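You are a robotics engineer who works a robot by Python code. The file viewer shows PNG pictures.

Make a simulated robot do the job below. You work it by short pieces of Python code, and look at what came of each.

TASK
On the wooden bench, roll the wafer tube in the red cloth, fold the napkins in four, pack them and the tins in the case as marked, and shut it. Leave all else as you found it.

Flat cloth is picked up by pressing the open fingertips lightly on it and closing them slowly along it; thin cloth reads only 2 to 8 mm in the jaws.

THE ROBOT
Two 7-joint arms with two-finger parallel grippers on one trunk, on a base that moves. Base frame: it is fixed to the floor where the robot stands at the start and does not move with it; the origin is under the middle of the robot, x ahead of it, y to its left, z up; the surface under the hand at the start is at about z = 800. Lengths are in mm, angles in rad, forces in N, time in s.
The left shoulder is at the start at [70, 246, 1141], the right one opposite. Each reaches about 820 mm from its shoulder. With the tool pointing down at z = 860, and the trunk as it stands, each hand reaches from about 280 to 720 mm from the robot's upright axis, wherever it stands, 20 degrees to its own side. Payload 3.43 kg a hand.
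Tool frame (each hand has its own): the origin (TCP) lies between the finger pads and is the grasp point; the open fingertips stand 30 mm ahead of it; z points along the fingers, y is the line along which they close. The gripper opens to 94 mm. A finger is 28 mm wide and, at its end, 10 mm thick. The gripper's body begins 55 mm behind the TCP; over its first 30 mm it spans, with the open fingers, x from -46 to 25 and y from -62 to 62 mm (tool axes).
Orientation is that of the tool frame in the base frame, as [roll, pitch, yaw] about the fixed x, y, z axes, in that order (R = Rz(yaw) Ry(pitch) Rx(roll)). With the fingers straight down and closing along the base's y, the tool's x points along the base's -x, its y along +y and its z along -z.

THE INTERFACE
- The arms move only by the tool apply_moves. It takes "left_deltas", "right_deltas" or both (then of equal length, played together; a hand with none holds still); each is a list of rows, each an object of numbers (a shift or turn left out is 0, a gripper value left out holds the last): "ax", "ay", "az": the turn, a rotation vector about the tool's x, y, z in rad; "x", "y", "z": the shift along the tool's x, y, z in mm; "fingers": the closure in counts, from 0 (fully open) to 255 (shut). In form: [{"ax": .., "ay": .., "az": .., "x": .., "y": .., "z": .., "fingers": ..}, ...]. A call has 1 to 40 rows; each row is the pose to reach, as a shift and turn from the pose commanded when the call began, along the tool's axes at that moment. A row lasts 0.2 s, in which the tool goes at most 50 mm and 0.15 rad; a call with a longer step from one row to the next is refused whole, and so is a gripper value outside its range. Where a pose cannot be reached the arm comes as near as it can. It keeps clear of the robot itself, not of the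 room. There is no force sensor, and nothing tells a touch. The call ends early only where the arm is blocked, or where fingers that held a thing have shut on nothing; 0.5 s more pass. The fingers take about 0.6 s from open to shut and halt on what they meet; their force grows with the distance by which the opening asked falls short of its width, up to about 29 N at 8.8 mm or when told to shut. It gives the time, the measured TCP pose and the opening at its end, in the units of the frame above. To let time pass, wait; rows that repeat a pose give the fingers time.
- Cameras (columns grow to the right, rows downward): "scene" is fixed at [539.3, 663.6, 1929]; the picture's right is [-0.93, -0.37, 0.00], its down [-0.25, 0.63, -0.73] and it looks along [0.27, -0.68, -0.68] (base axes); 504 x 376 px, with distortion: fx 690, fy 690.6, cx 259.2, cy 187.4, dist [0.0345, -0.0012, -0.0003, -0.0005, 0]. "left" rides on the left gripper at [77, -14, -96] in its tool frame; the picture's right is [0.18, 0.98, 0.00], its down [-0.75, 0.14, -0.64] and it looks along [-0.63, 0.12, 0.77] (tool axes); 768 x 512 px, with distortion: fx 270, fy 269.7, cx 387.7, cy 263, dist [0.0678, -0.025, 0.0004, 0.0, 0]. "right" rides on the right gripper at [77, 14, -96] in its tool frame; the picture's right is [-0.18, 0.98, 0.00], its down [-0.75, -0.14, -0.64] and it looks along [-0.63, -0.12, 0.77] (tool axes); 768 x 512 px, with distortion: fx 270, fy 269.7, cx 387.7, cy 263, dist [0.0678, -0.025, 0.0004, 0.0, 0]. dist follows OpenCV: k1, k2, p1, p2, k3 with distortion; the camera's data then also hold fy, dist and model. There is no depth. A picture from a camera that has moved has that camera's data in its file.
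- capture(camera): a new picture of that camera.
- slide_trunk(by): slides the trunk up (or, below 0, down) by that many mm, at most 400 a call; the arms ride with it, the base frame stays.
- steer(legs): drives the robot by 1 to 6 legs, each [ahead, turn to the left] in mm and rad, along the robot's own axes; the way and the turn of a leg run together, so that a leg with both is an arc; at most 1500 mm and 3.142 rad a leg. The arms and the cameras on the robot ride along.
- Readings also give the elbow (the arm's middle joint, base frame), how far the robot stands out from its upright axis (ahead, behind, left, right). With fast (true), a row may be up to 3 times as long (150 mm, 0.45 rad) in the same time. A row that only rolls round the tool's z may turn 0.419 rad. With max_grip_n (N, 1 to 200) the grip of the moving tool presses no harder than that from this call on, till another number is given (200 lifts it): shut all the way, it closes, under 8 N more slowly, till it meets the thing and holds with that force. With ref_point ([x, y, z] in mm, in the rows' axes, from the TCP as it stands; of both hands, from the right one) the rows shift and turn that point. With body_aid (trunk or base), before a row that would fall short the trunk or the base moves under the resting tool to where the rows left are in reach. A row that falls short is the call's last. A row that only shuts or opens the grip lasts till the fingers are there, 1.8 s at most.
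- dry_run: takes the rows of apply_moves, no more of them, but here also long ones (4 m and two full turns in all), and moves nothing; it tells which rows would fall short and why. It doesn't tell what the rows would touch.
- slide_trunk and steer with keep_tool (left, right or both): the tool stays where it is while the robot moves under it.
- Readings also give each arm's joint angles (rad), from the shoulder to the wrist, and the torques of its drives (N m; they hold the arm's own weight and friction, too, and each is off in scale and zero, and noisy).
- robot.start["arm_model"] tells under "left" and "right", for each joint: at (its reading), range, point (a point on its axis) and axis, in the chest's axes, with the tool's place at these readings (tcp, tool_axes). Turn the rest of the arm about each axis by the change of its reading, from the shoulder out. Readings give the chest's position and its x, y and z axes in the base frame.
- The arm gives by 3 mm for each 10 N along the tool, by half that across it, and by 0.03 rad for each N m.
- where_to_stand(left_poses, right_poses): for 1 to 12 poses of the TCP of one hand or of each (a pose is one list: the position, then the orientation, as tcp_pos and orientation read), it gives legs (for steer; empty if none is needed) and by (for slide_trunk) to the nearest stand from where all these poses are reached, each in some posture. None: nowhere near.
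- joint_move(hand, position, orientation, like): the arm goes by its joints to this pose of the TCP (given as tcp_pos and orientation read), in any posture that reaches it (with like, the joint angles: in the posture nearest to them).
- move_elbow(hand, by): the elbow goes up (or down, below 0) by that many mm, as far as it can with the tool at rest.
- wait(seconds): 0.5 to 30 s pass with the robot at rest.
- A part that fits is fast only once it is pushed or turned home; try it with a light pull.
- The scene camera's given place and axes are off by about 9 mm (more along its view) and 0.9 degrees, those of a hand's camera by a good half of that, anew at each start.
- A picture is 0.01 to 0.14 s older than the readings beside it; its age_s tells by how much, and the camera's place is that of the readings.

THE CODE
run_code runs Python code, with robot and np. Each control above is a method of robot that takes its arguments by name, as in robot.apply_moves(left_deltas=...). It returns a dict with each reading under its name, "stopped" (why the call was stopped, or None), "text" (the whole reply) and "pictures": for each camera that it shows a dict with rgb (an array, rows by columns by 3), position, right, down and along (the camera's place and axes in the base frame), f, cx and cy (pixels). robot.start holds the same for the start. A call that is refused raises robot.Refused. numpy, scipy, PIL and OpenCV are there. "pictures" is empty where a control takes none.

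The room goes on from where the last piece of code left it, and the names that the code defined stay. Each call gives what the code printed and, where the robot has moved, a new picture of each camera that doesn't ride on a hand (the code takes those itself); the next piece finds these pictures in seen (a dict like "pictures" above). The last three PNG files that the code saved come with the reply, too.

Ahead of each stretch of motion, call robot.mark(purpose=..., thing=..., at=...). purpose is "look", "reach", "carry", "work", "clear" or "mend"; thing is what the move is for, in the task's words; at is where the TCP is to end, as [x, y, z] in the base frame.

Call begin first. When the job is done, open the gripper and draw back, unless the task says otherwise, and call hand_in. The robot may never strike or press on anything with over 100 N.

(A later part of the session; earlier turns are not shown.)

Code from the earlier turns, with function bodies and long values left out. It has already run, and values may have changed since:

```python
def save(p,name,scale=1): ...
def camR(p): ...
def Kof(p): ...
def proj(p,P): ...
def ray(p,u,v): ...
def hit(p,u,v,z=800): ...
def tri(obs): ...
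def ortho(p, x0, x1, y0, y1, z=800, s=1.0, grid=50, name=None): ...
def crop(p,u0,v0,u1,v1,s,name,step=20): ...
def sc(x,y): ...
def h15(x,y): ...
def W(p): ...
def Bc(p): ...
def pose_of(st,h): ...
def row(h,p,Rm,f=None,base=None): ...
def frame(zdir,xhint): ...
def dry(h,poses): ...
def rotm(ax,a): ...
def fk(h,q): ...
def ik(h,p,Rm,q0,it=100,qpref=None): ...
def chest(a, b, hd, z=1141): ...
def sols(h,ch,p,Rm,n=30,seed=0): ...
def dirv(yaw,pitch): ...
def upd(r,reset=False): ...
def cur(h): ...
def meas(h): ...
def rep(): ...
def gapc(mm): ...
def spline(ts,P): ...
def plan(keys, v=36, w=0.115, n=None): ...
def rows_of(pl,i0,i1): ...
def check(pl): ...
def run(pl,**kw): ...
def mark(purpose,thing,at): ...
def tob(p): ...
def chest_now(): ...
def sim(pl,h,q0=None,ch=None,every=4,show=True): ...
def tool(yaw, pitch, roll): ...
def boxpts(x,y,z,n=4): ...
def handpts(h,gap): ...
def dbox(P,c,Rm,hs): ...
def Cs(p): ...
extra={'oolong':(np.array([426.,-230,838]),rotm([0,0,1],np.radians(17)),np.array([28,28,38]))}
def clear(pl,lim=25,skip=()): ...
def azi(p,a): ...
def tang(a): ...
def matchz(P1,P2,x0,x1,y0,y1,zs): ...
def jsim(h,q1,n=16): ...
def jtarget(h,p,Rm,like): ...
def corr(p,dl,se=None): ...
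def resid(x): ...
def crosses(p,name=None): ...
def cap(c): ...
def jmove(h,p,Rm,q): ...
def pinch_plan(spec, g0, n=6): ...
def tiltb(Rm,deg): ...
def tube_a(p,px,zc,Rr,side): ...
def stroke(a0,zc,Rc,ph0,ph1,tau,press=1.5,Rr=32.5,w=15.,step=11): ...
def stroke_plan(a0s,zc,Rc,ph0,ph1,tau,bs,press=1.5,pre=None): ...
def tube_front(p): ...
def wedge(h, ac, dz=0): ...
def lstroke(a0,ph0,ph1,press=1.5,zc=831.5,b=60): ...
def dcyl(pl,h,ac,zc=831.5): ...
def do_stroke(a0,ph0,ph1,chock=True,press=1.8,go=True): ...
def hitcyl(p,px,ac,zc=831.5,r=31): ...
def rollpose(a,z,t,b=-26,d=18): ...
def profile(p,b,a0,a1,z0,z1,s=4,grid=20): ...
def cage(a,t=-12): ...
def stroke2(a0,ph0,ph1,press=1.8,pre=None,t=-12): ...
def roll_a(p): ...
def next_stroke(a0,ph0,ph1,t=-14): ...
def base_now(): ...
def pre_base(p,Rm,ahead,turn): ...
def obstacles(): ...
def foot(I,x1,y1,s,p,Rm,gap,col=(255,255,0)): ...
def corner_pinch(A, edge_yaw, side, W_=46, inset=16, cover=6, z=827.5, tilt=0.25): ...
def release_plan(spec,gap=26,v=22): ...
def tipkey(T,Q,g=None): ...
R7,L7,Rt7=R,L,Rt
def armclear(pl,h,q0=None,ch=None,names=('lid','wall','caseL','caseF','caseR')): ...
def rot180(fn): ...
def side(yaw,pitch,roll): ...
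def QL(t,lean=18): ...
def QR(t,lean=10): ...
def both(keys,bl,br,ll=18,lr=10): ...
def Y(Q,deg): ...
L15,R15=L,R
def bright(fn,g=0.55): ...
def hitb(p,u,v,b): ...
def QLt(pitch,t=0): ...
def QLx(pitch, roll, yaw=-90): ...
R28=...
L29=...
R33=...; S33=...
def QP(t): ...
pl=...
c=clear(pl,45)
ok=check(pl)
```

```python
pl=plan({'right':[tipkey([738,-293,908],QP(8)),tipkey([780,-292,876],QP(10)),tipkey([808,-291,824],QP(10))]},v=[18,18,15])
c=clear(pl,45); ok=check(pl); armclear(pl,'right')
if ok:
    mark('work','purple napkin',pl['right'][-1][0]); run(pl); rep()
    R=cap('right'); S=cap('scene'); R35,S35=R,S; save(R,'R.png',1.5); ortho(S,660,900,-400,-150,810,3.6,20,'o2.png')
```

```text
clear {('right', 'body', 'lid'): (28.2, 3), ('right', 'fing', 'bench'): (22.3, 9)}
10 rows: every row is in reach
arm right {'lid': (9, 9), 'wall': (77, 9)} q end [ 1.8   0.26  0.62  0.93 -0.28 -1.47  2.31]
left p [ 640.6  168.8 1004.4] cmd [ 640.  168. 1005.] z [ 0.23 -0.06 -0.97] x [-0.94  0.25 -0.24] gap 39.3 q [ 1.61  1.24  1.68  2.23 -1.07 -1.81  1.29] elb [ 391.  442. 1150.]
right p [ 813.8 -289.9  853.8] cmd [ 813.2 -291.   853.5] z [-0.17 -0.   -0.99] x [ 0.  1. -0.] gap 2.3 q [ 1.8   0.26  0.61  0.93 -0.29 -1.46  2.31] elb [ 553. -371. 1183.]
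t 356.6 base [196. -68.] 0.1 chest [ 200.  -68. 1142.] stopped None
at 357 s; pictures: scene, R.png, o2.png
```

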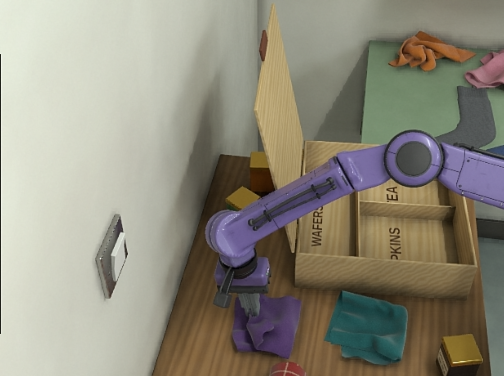

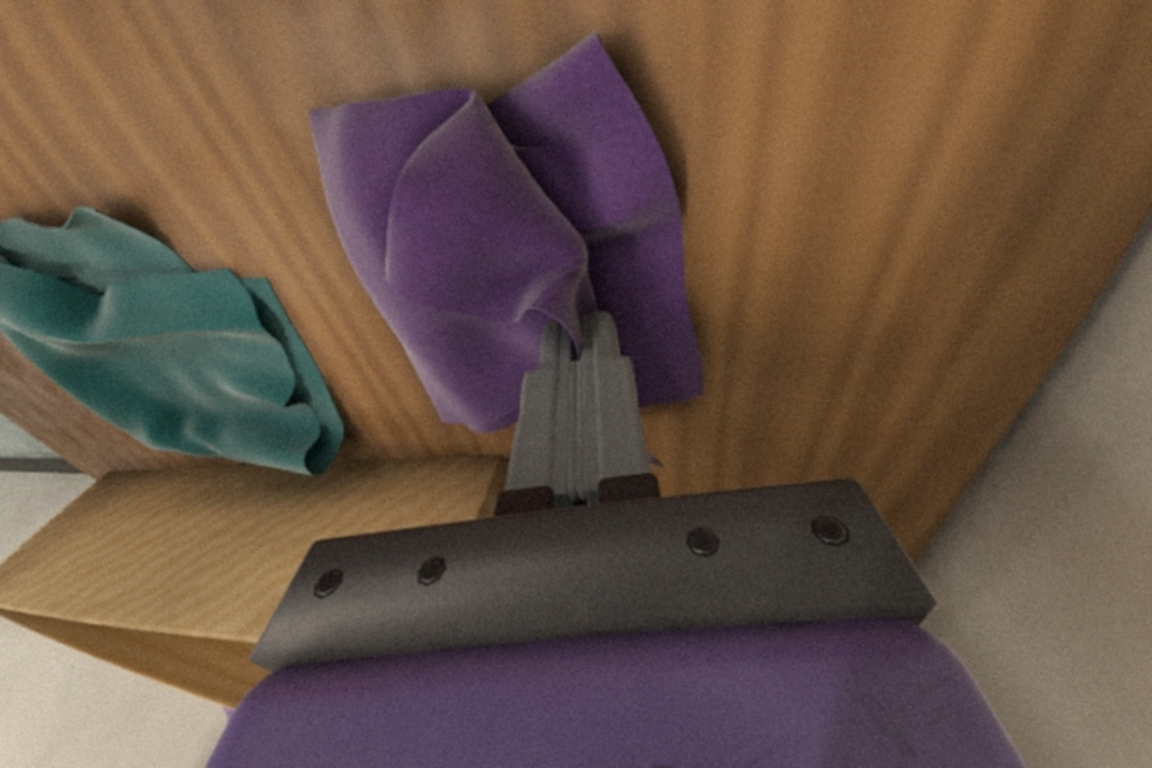

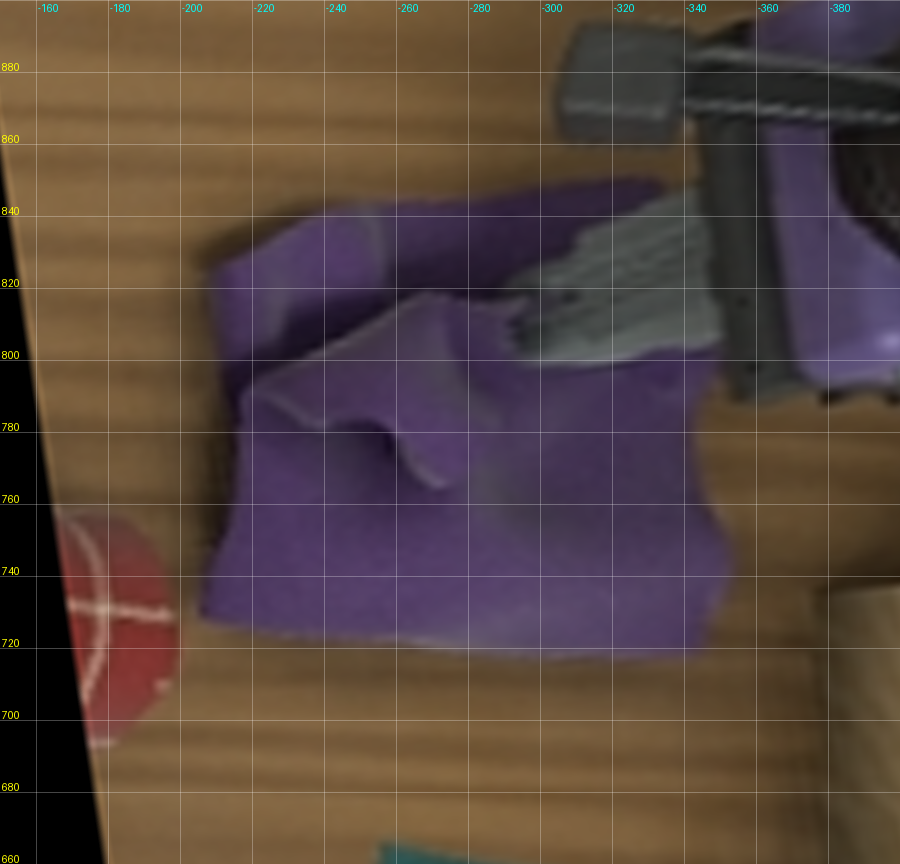

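```python
pl=release_plan({'right':[tipkey([818,-289,834],QP(5)),tipkey([806,-280,872],QP(0)),tipkey([765,-252,885],QP(-1))]},gap=28,v=20)
c=clear(pl,45); ok=check(pl); a=armclear(pl,'right')
if ok:
    mark('clear','purple napkin',pl['right'][-1][0]); run(pl); rep()
    R=cap('right'); S=cap('scene'); R36,S36=R,S; save(R,'R.png',1.5); ortho(S,660,900,-400,-150,810,3.6,20,'o2.png'); ortho(R,660,900,-400,-150,810,3.6,20,'o.png')
```

```text
clear {('right', 'fing', 'bench'): (19.8, 0), ('right', 'body', 'lid'): (41.1, 1)}
9 rows: every row is in reach
arm right {'lid': (9, 1), 'wall': (77, 1)} q end [ 2.18  0.34  0.54  1.51 -0.51 -1.11  2.48]
left p [ 640.4  168.7 1004.6] cmd [ 640.  168. 1005.] z [ 0.23 -0.06 -0.97] x [-0.94  0.25 -0.24] gap 39.3 q [ 1.61  1.24  1.68  2.23 -1.07 -1.81  1.29] elb [ 391.  442. 1150.]
right p [ 765.1 -250.9  914.9] cmd [ 764.5 -252.   915. ] z [ 0.02  0.   -1.  ] x [-0.  1. -0.] gap 28.3 q [ 2.18  0.34  0.53  1.51 -0.5  -1.1   2.48] elb [ 513. -395. 1280.]
t 359.1 base [196. -68.] 0.1 chest [ 200.  -68. 1142.] stopped None
at 359 s; pictures: scene, R.png, o2.png, o.png
```

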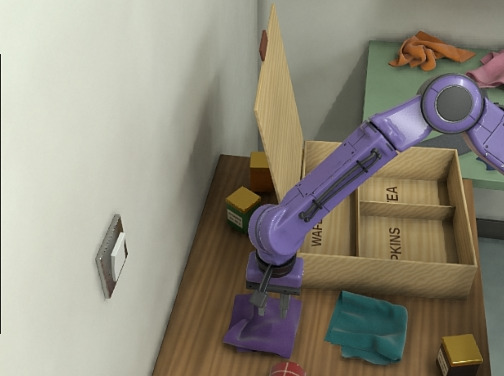

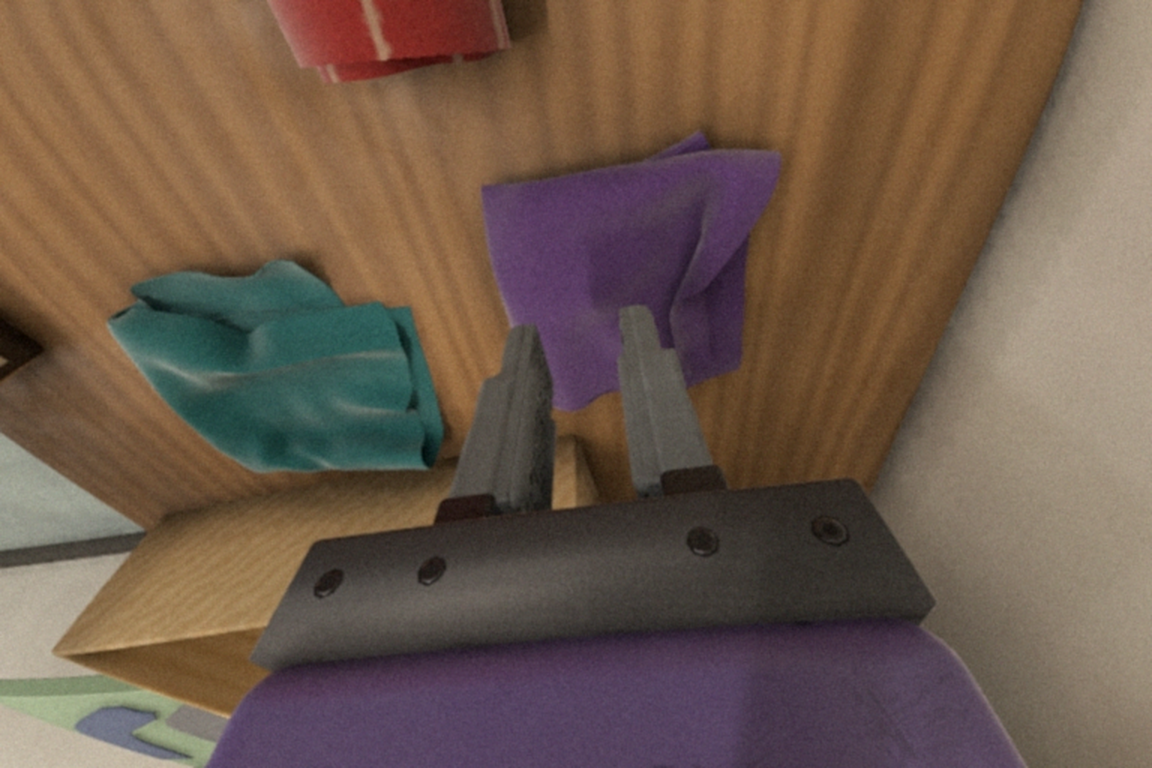

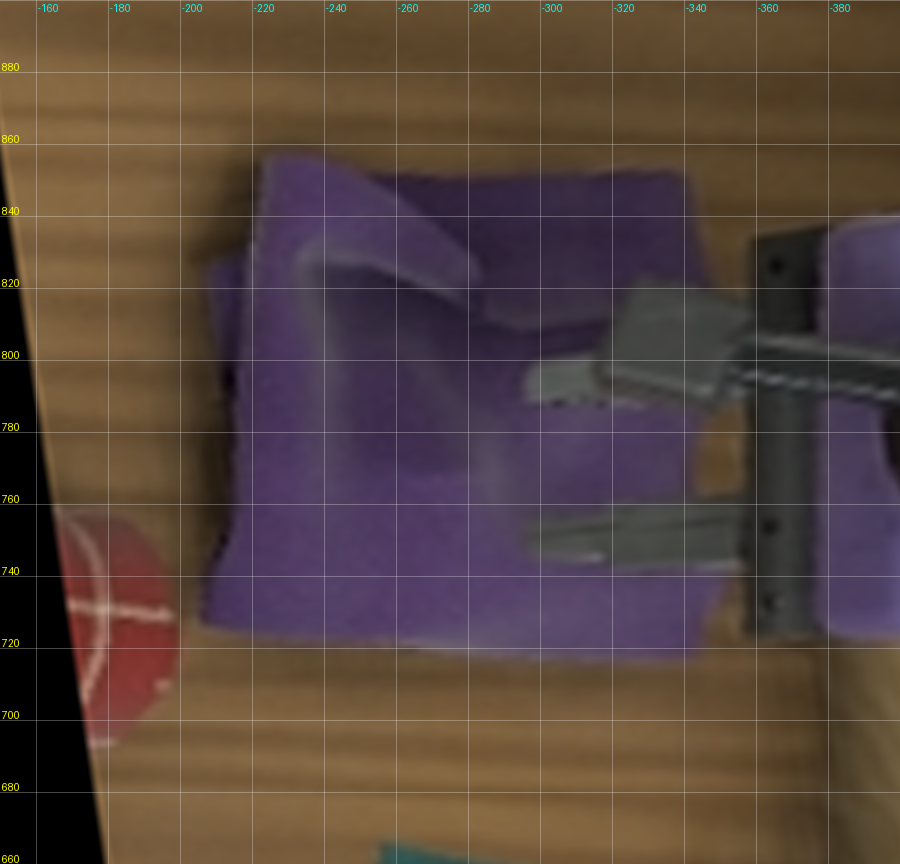

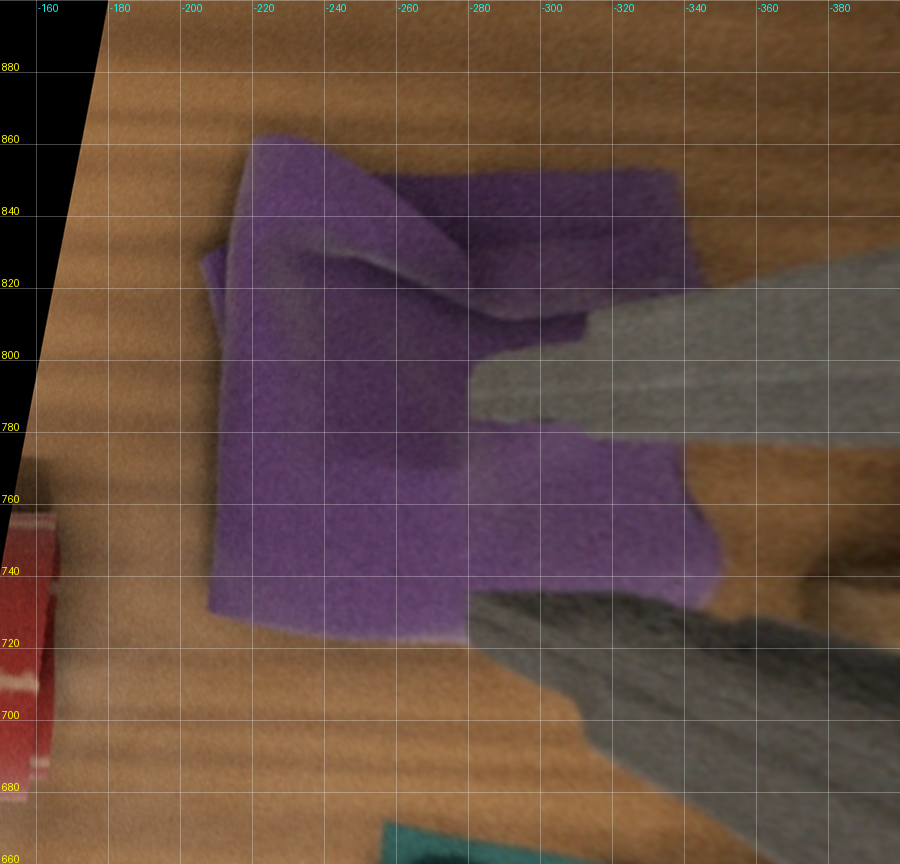

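```python
extra['purple']=(np.array([790,-278,818.]),np.eye(3),np.array([70,72,18]))
crop(L29,620,0,768,110,7,'c1.png',10); crop(L15,600,90,768,260,6,'c2.png',10); crop(R28,0,390,190,512,5.5,'c3.png',10); bright('c3.png',0.7)
```

```text
at 359 s; pictures: c1.png, c2.png, c3.png
```

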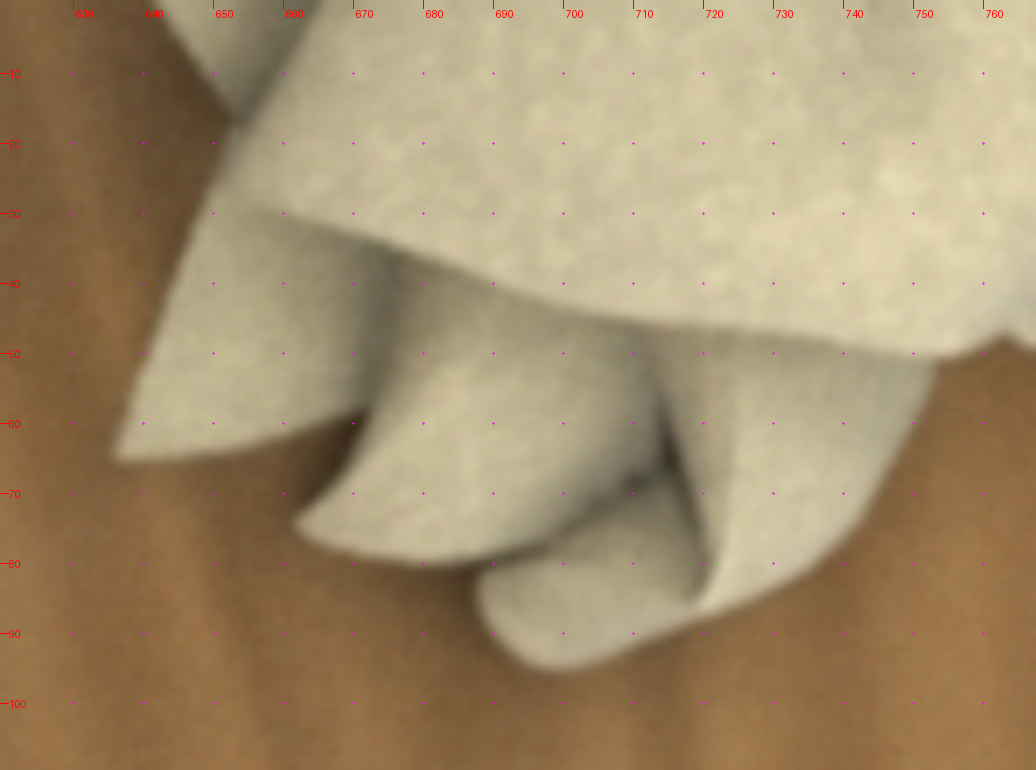

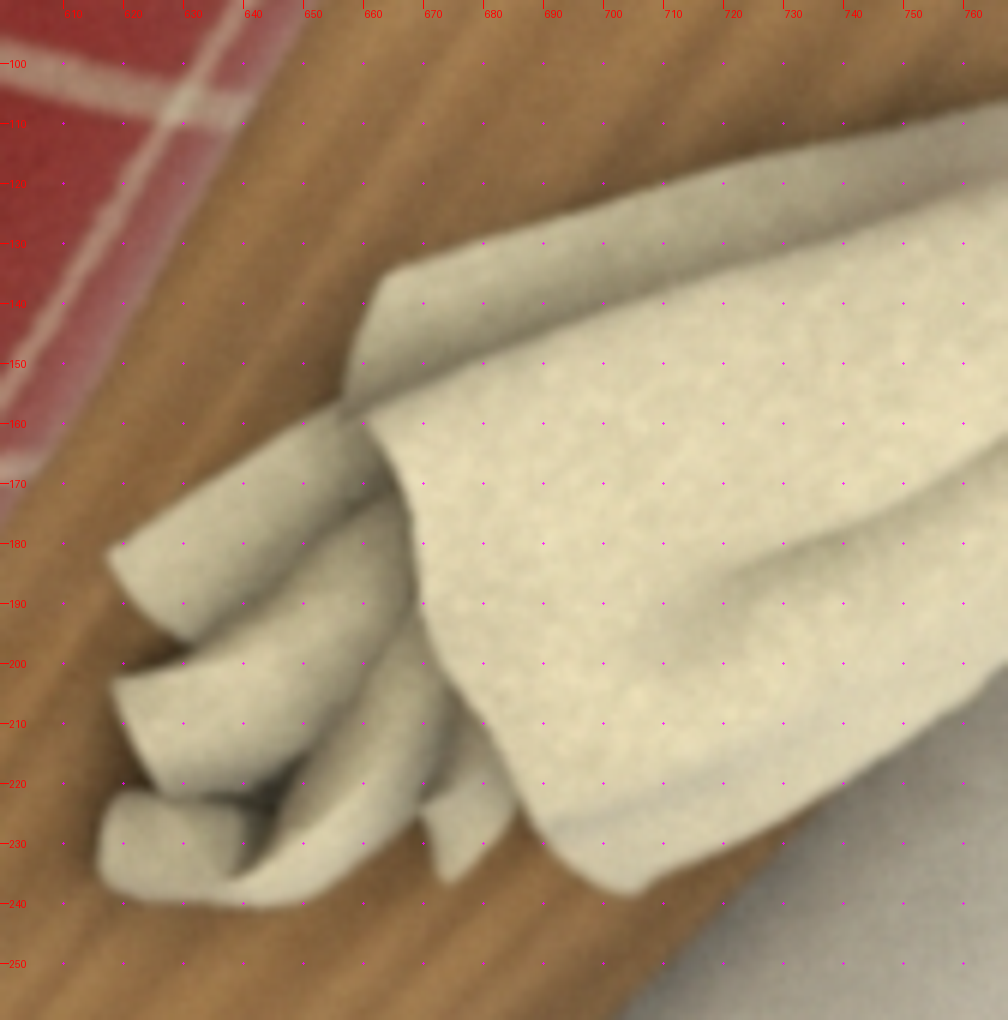

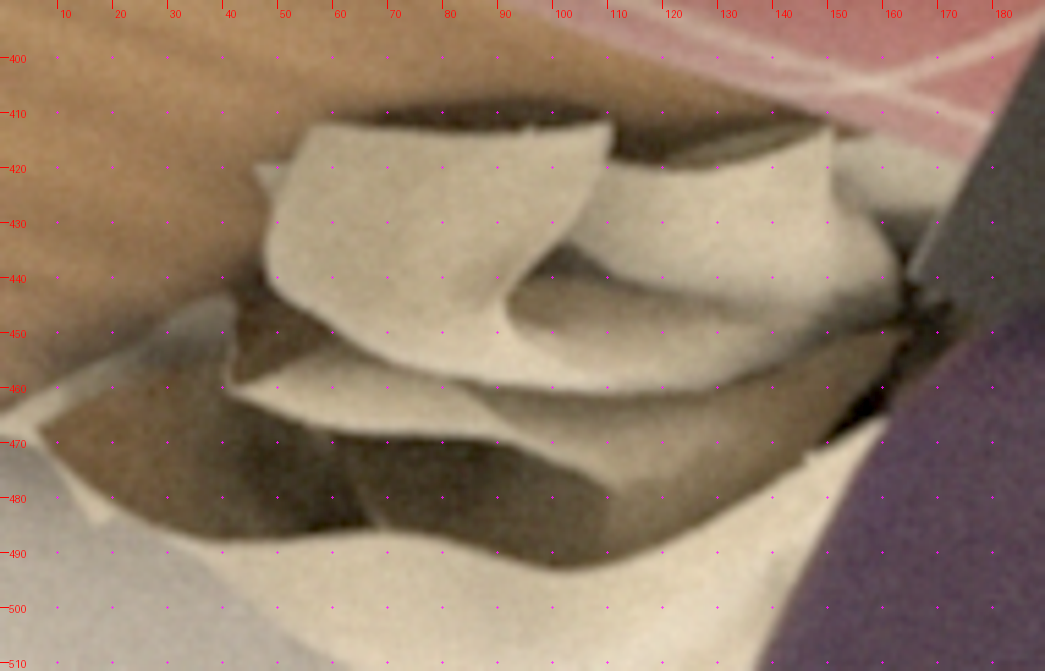

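```python
pl=plan({'left':[tipkey([770,70,950],tool(-18,78,180),44),tipkey([850,-22,885],tool(-18,80,180),44)],
         'right':[tipkey([690,-250,935],tool(160,90,0),40),tipkey([620,-245,950],tool(45,86,180),56)]},v=30,w=0.14)
c=clear(pl,45); ok=check(pl); armclear(pl,'right'); sim(pl,'left'); sim(pl,'right')
if ok and min(v[0] for k,v in c.items())>15:
    mark('reach','cream napkin',pl['left'][-1][0]); run(pl); rep()
    L=cap('left'); R=cap('right'); L37,R37=L,R; save(L,'L.png',1.5); save(R,'R.png',1.5)
```

```text
clear {'hands': (170, 13)}
18 rows: every row is in reach
arm right {'lid': (71, 0)} q end [ 2.27  0.91  0.91  2.17 -0.87 -1.45  0.72]
0 [ 648.  162. 1004.] [ 1.61  1.2   1.67  2.2  -1.07 -1.81  1.3 ] [ 400.  438. 1150.] 0.0 0.0
4 [704. 121. 994.] [ 1.59  0.95  1.65  1.96 -1.11 -1.8   1.27] [ 460.  398. 1148.] 0.0 0.0
8 [764.  72. 979.] [ 1.56  0.69  1.65  1.65 -1.15 -1.78  1.2 ] [ 511.  340. 1142.] 0.0 0.0
12 [809.  23. 949.] [ 1.51  0.45  1.64  1.35 -1.21 -1.73  1.12] [ 542.  277. 1128.] 0.0 0.0
16 [842. -16. 918.] [ 1.47  0.22  1.63  1.03 -1.26 -1.67  1.  ] [ 556.  215. 1114.] 0.0 0.0
17 [845. -20. 915.] [ 1.46  0.19  1.63  0.99 -1.26 -1.67  0.99] [ 557.  206. 1113.] 0.0 0.0
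0 [ 760. -252.  918.] [ 2.18  0.36  0.56  1.53 -0.53 -1.12  2.37] [ 511. -402. 1280.] 0.0 0.0
4 [ 728. -251.  943.] [ 2.24  0.5   0.65  1.69 -0.63 -1.22  1.97] [ 491. -436. 1287.] 0.0 0.0
8 [ 690. -250.  965.] [ 2.29  0.63  0.74  1.85 -0.7  -1.33  1.59] [ 471. -468. 1287.] 0.0 0.0
12 [ 652. -248.  974.] [ 2.31  0.77  0.81  2.03 -0.8  -1.38  1.23] [ 450. -499. 1276.] 0.0 0.0
16 [ 622. -247.  979.] [ 2.29  0.89  0.89  2.16 -0.86 -1.43  0.83] [ 434. -524. 1259.] 0.0 0.0
17 [ 619. -246.  980.] [ 2.27  0.91  0.91  2.17 -0.87 -1.45  0.72] [ 432. -528. 1254.] 0.0 0.0
left p [844.9 -20.3 914.8] cmd [845.  -20.4 914.5] z [ 0.17 -0.05 -0.98] x [-0.94  0.3  -0.18] gap 42.2 q [ 1.46  0.2   1.64  1.   -1.27 -1.67  0.99] elb [ 557.  208. 1112.]
right p [ 619.6 -245.6  979.6] cmd [ 618.5 -246.5  979.9] z [ 0.05  0.05 -1.  ] x [-0.71 -0.7  -0.07] gap 55.8 q [ 2.28  0.9   0.9   2.17 -0.87 -1.44  0.72] elb [ 434. -527. 1256.]
t 363.9 base [196. -68.] 0.1 chest [ 200.  -68. 1142.] stopped None
at 364 s; pictures: scene, L.png, R.png
```

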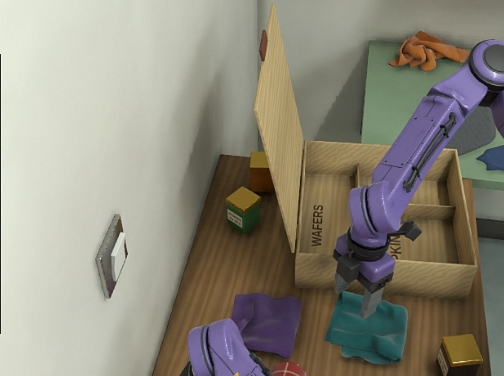

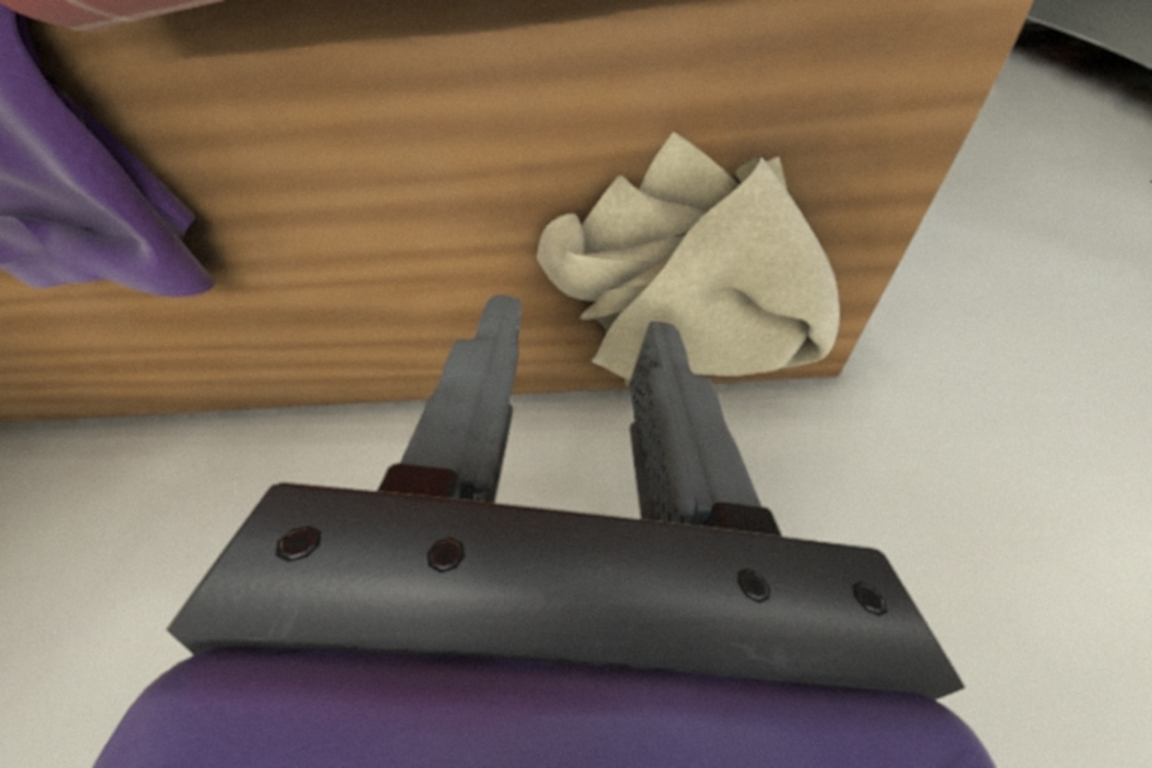

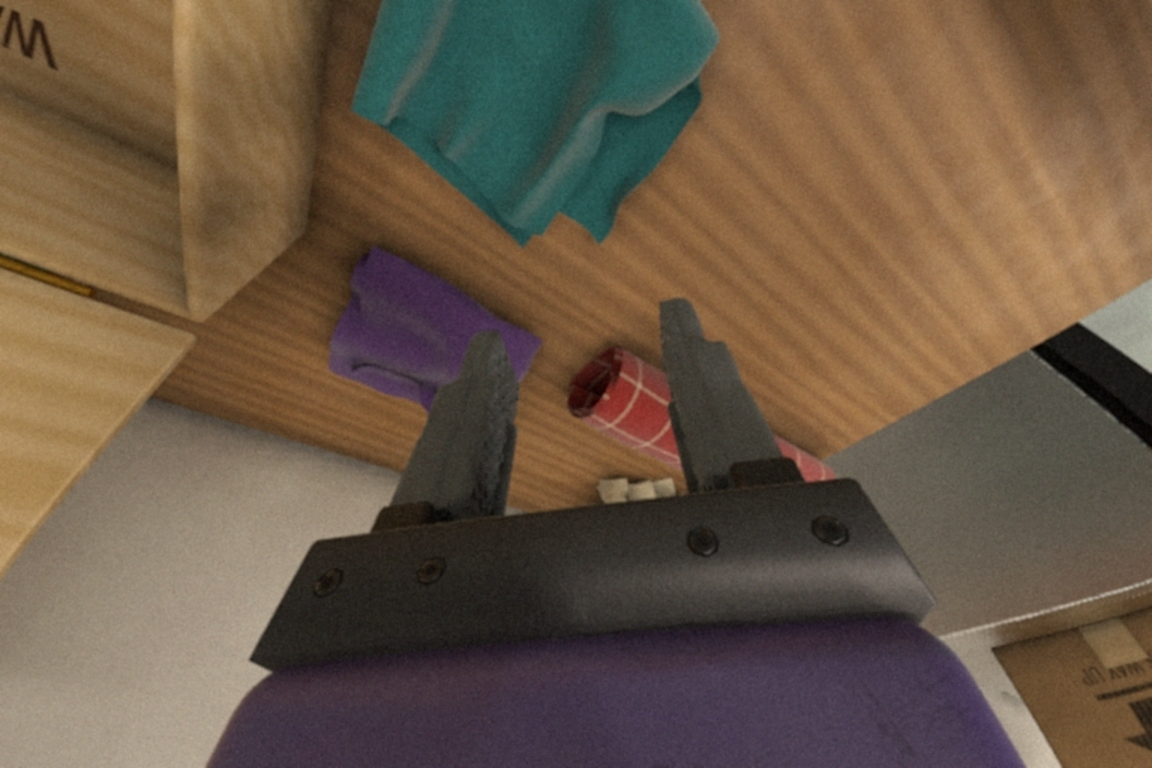

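```python
crop(L37,345,75,570,265,5,'c1.png',10); ortho(L37,790,990,-70,140,803,5,10,'o.png')
for name,obs in {'t1':[(L37,449,88),(R7,650,80),(L29,636,65)],'t2':[(L37,413,117),(R7,620,107),(L29,661,74)],'t3':[(L37,381,143),(R7,591,132),(R28,110,412)],'t3b':[(R7,564,159),(R28,57,412)],'t3c':[(R7,568,166),(R28,47,420)],'t4':[(L37,387,213),(R7,595,178)],'t5':[(L37,394,240),(R7,591,200)],'t0':[(L37,519,104),(R7,700,74)],'t6':[(L37,508,105),(R7,707,80)]}.items():
    X,e=tri(obs); print(name,X.round(),e)
```

```text
t1 [817.  18. 804.] [0.1, 0.1, 0.1]
t2 [830.  -4. 805.] [0.5, 0.6, 0.6]
t3 [843. -27. 806.] [0.1, 0.2, 0.3]
t3b [866. -49. 804.] [0.5, 0.5]
t3c [877. -45. 805.] [0.4, 0.4]
t4 [889. -28. 827.] [0.3, 0.3]
t5 [924. -27. 824.] [1.2, 1.2]
t0 [832.  61. 805.] [0.8, 0.8]
t6 [822.  48. 828.] [0.7, 0.7]
at 364 s; pictures: c1.png, o.png
```

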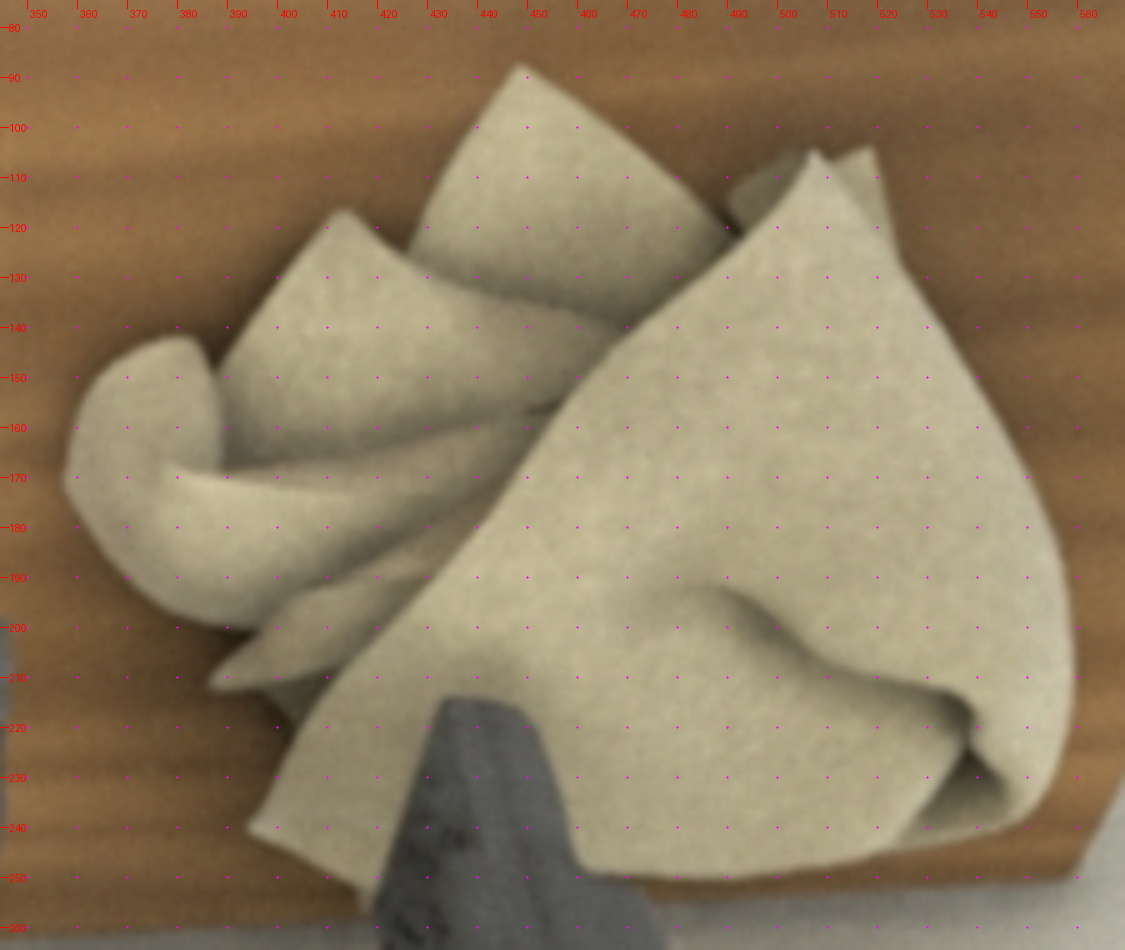

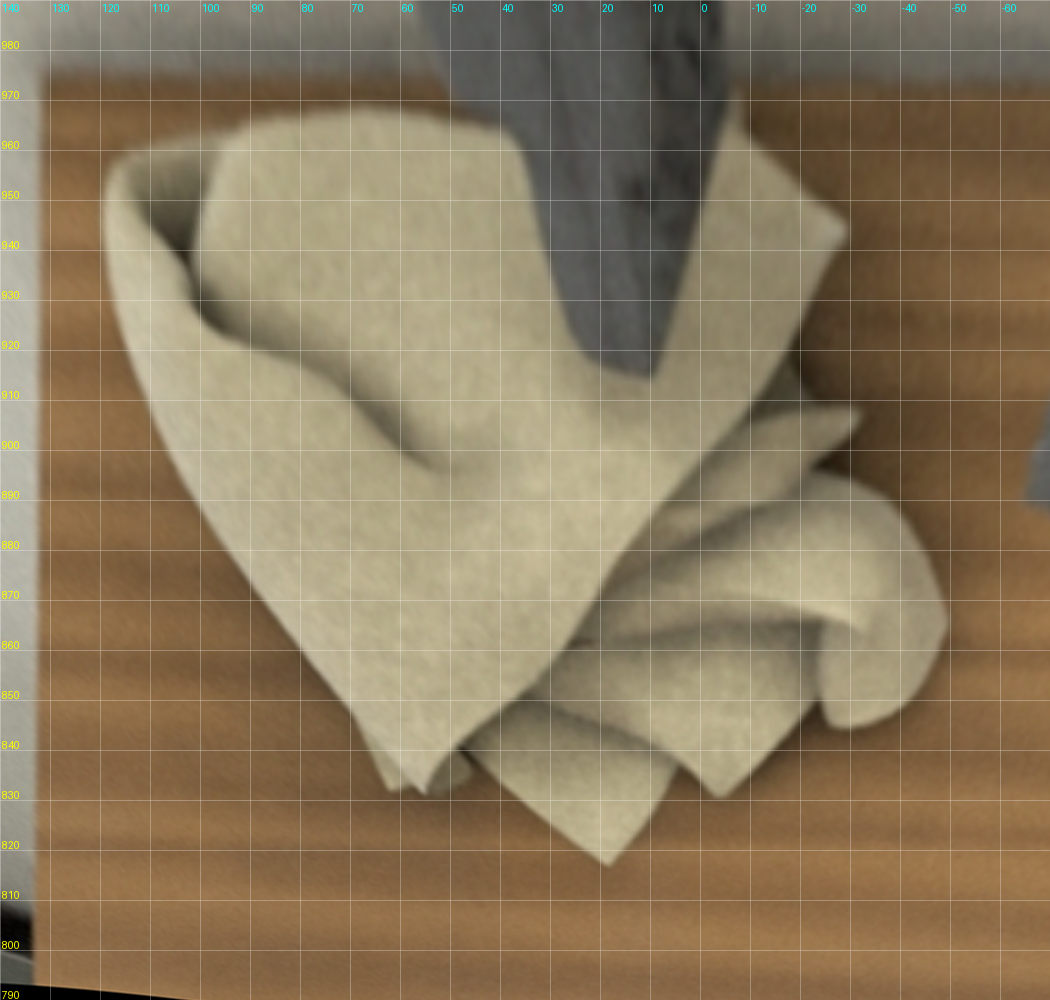

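```python
Qp=tool(-43,79,180); u=Qp[:,1]*np.sign(Qp[0,1]); print(u.round(2))
Tp=np.array([860,-25,801.0])
I=ortho(L37,790,990,-70,140,803,5,10); foot(I,990,140,5,Tp-30*Qp[:,2],Qp,42); I.save('o.png')
pl=plan({'left':[tipkey(Tp+[-2,2,40],Qp,42),tipkey(Tp,Qp,42)]},v=[22,11])
c=clear(pl,45); ok=check(pl); sim(pl,'left')
if ok:
    mark('reach','cream napkin',pl['left'][-1][0]); run(pl); rep()
    L=cap('left'); crop(L,260,110,560,330,3.6,'c1.png',20)
```

```text
[ 0.68  0.73 -0.  ]
clear {('left', 'fing', 'bench'): (-1.7, 7), ('left', 'body', 'roll'): (36.6, 7), ('left', 'cam', 'roll'): (25.5, 7)}
8 rows: every row is in reach
0 [847. -20. 907.] [ 1.44  0.2   1.66  0.98 -1.28 -1.65  0.85] [ 557.  207. 1106.] 0.0 0.0
4 [855. -19. 859.] [ 1.34  0.16  1.7   0.85 -1.33 -1.54  0.39] [ 553.  195. 1080.] 0.0 0.0
7 [856. -21. 830.] [ 1.3   0.12  1.69  0.78 -1.37 -1.48  0.33] [ 551.  184. 1068.] 0.0 0.0
left p [855.8 -20.9 835.6] cmd [855.8 -21.1 830.4] z [ 0.15 -0.12 -0.98] x [-0.72  0.67 -0.19] gap 42.2 q [ 1.32  0.12  1.65  0.79 -1.35 -1.48  0.35] elb [ 552.  185. 1073.]
right p [ 618.  -245.8  980.1] cmd [ 618.5 -246.5  979.9] z [ 0.05  0.05 -1.  ] x [-0.71 -0.7  -0.07] gap 55.8 q [ 2.28  0.9   0.9   2.17 -0.87 -1.44  0.72] elb [ 434. -527. 1256.]
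t 366.1 base [196. -68.] 0.1 chest [ 198.  -68. 1142.] stopped None
at 366 s; pictures: scene, o.png, c1.png
```

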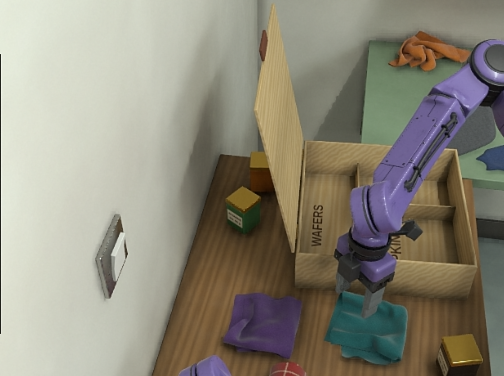

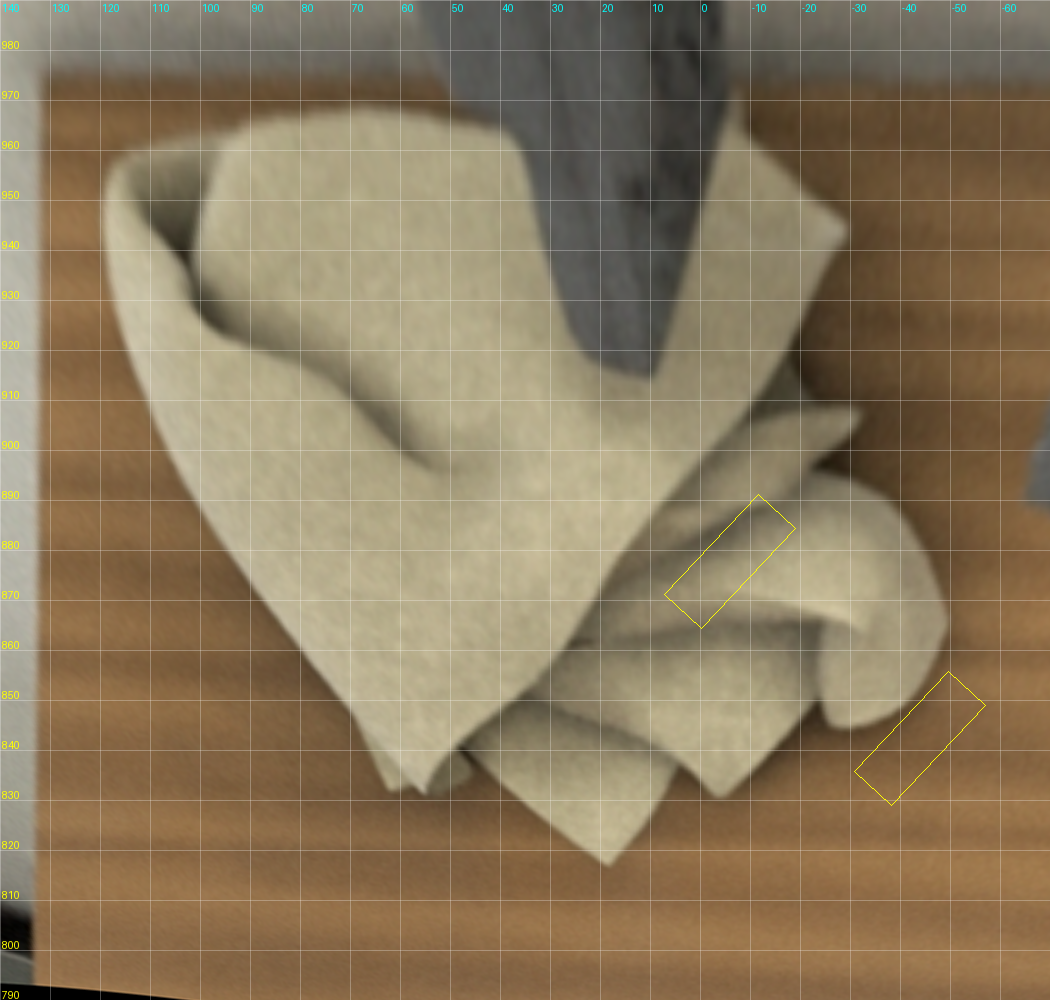

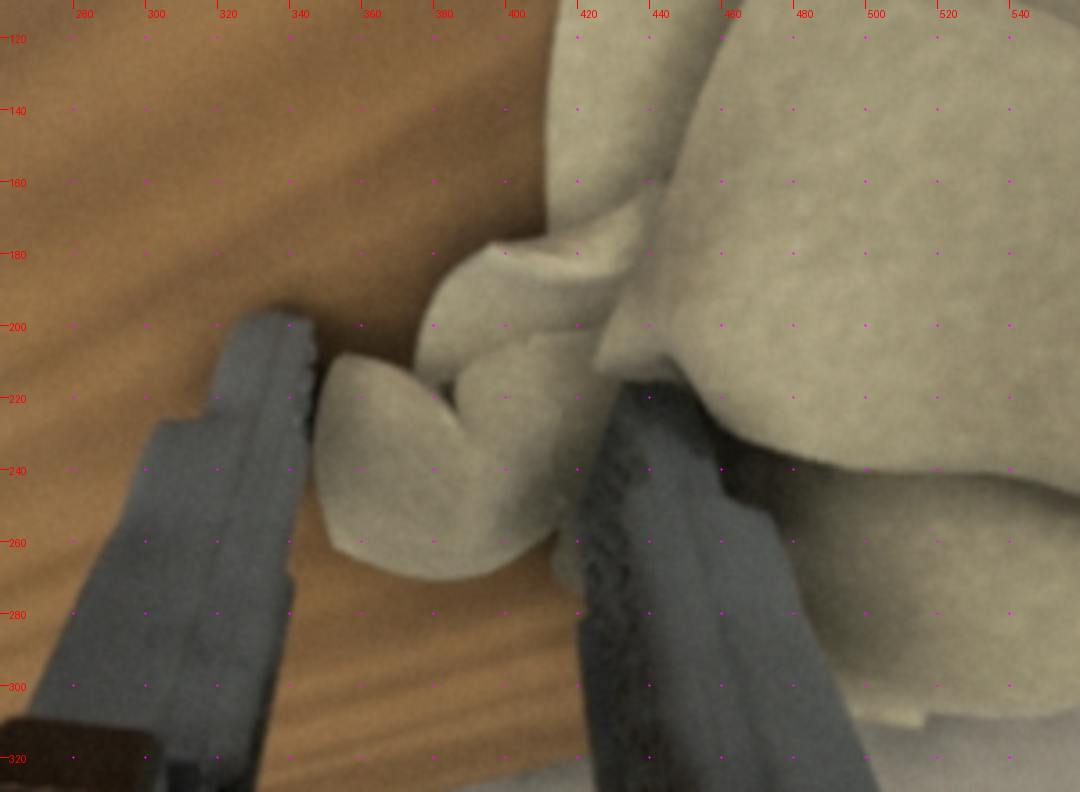

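```python
import inspect
rep()
pl_=cap('left'); pr_=cap('right'); ps_=cap('scene')
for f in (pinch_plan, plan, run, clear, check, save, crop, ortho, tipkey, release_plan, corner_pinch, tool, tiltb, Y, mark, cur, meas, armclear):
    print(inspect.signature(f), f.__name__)
```

```text
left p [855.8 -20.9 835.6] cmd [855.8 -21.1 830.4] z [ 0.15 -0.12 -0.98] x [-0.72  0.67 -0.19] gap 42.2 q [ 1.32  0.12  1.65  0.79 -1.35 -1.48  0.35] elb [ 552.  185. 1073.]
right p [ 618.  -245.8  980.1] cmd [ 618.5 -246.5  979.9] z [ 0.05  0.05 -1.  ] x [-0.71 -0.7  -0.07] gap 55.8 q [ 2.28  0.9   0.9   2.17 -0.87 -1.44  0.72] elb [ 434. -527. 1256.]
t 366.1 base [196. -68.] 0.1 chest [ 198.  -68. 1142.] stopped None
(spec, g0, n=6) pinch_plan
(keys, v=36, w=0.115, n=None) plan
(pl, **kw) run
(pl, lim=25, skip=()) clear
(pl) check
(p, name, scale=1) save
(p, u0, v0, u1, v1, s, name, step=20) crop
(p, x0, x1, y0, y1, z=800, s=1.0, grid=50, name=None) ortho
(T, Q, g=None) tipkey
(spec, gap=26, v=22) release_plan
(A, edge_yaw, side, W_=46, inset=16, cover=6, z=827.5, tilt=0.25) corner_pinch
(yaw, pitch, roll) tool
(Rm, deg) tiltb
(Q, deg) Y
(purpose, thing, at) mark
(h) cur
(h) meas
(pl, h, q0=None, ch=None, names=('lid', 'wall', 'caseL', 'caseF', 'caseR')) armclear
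at 366 s; pictures: none, as the robot has not moved
```

```python
save(pl_,'l.png',1.4); save(pr_,'r.png',1.4); save(ps_,'s.png',2)
print(extra)
```

```text
{'oolong': (array([ 426., -230.,  838.]), array([[ 0.96, -0.29,  0.  ],
       [ 0.29,  0.96,  0.  ],
       [ 0.  ,  0.  ,  1.  ]]), array([28, 28, 38])), 'roll': (array([721., -24., 833.]), array([[1., 0., 0.],
       [0., 1., 0.],
       [0., 0., 1.]]), array([ 33, 145,  33])), 'switch': (array([ 965.,  -78., 1197.]), array([[1., 0., 0.],
       [0., 1., 0.],
       [0., 0., 1.]]), array([10, 48, 50])), 'teal': (array([ 585., -298.,  820.]), array([[1., 0., 0.],
       [0., 1., 0.],
       [0., 0., 1.]]), array([75, 78, 20])), 'purple': (array([ 790., -278.,  818.]), array([[1., 0., 0.],
       [0., 1., 0.],
       [0., 0., 1.]]), array([70, 72, 18]))}
at 366 s; pictures: l.png, r.png, s.png
```

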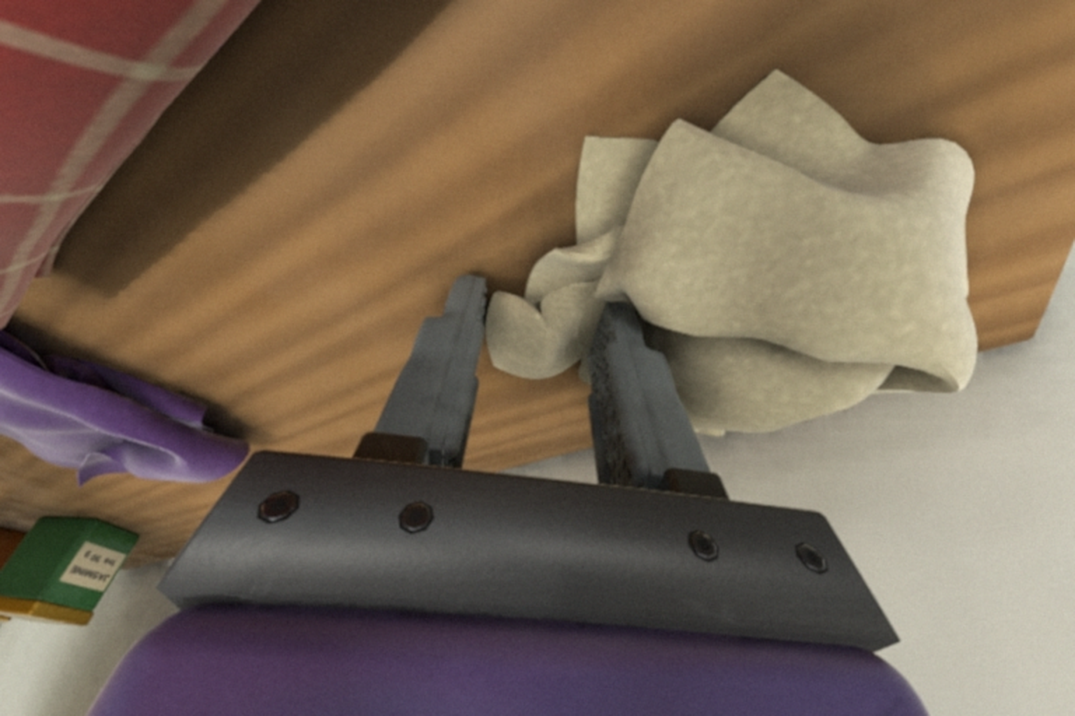

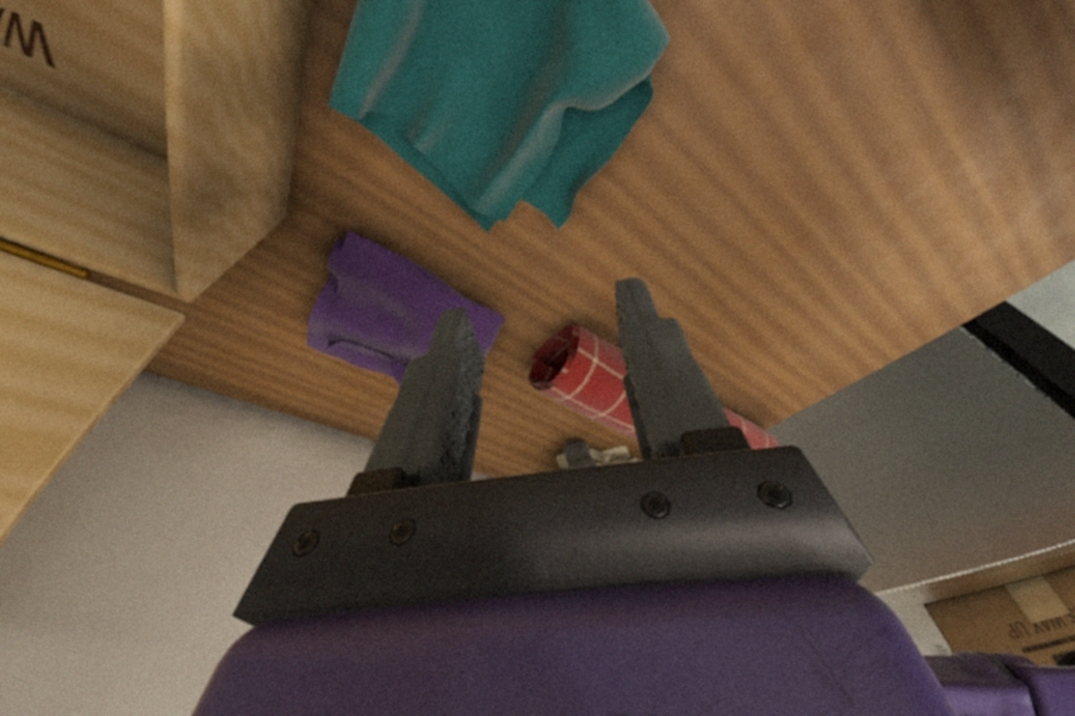

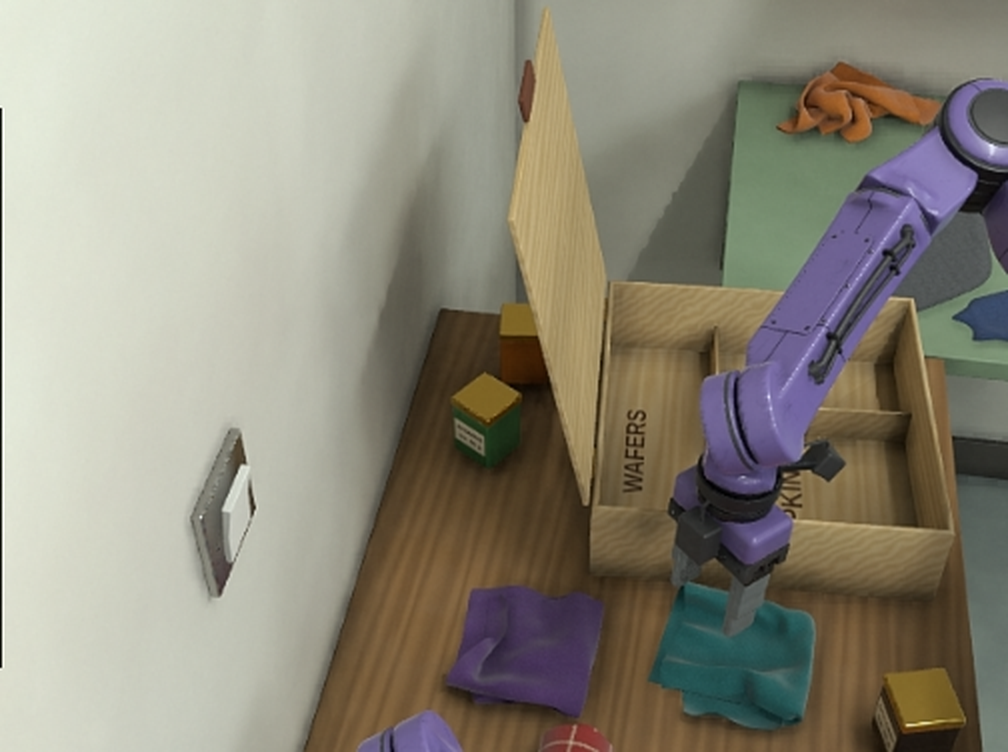

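```python
crop(pl_,300,30,720,330,3,'lc.png')
crop(pl_,310,150,480,290,6,'lc2.png')
```

```text
at 366 s; pictures: lc.png, lc2.png
```

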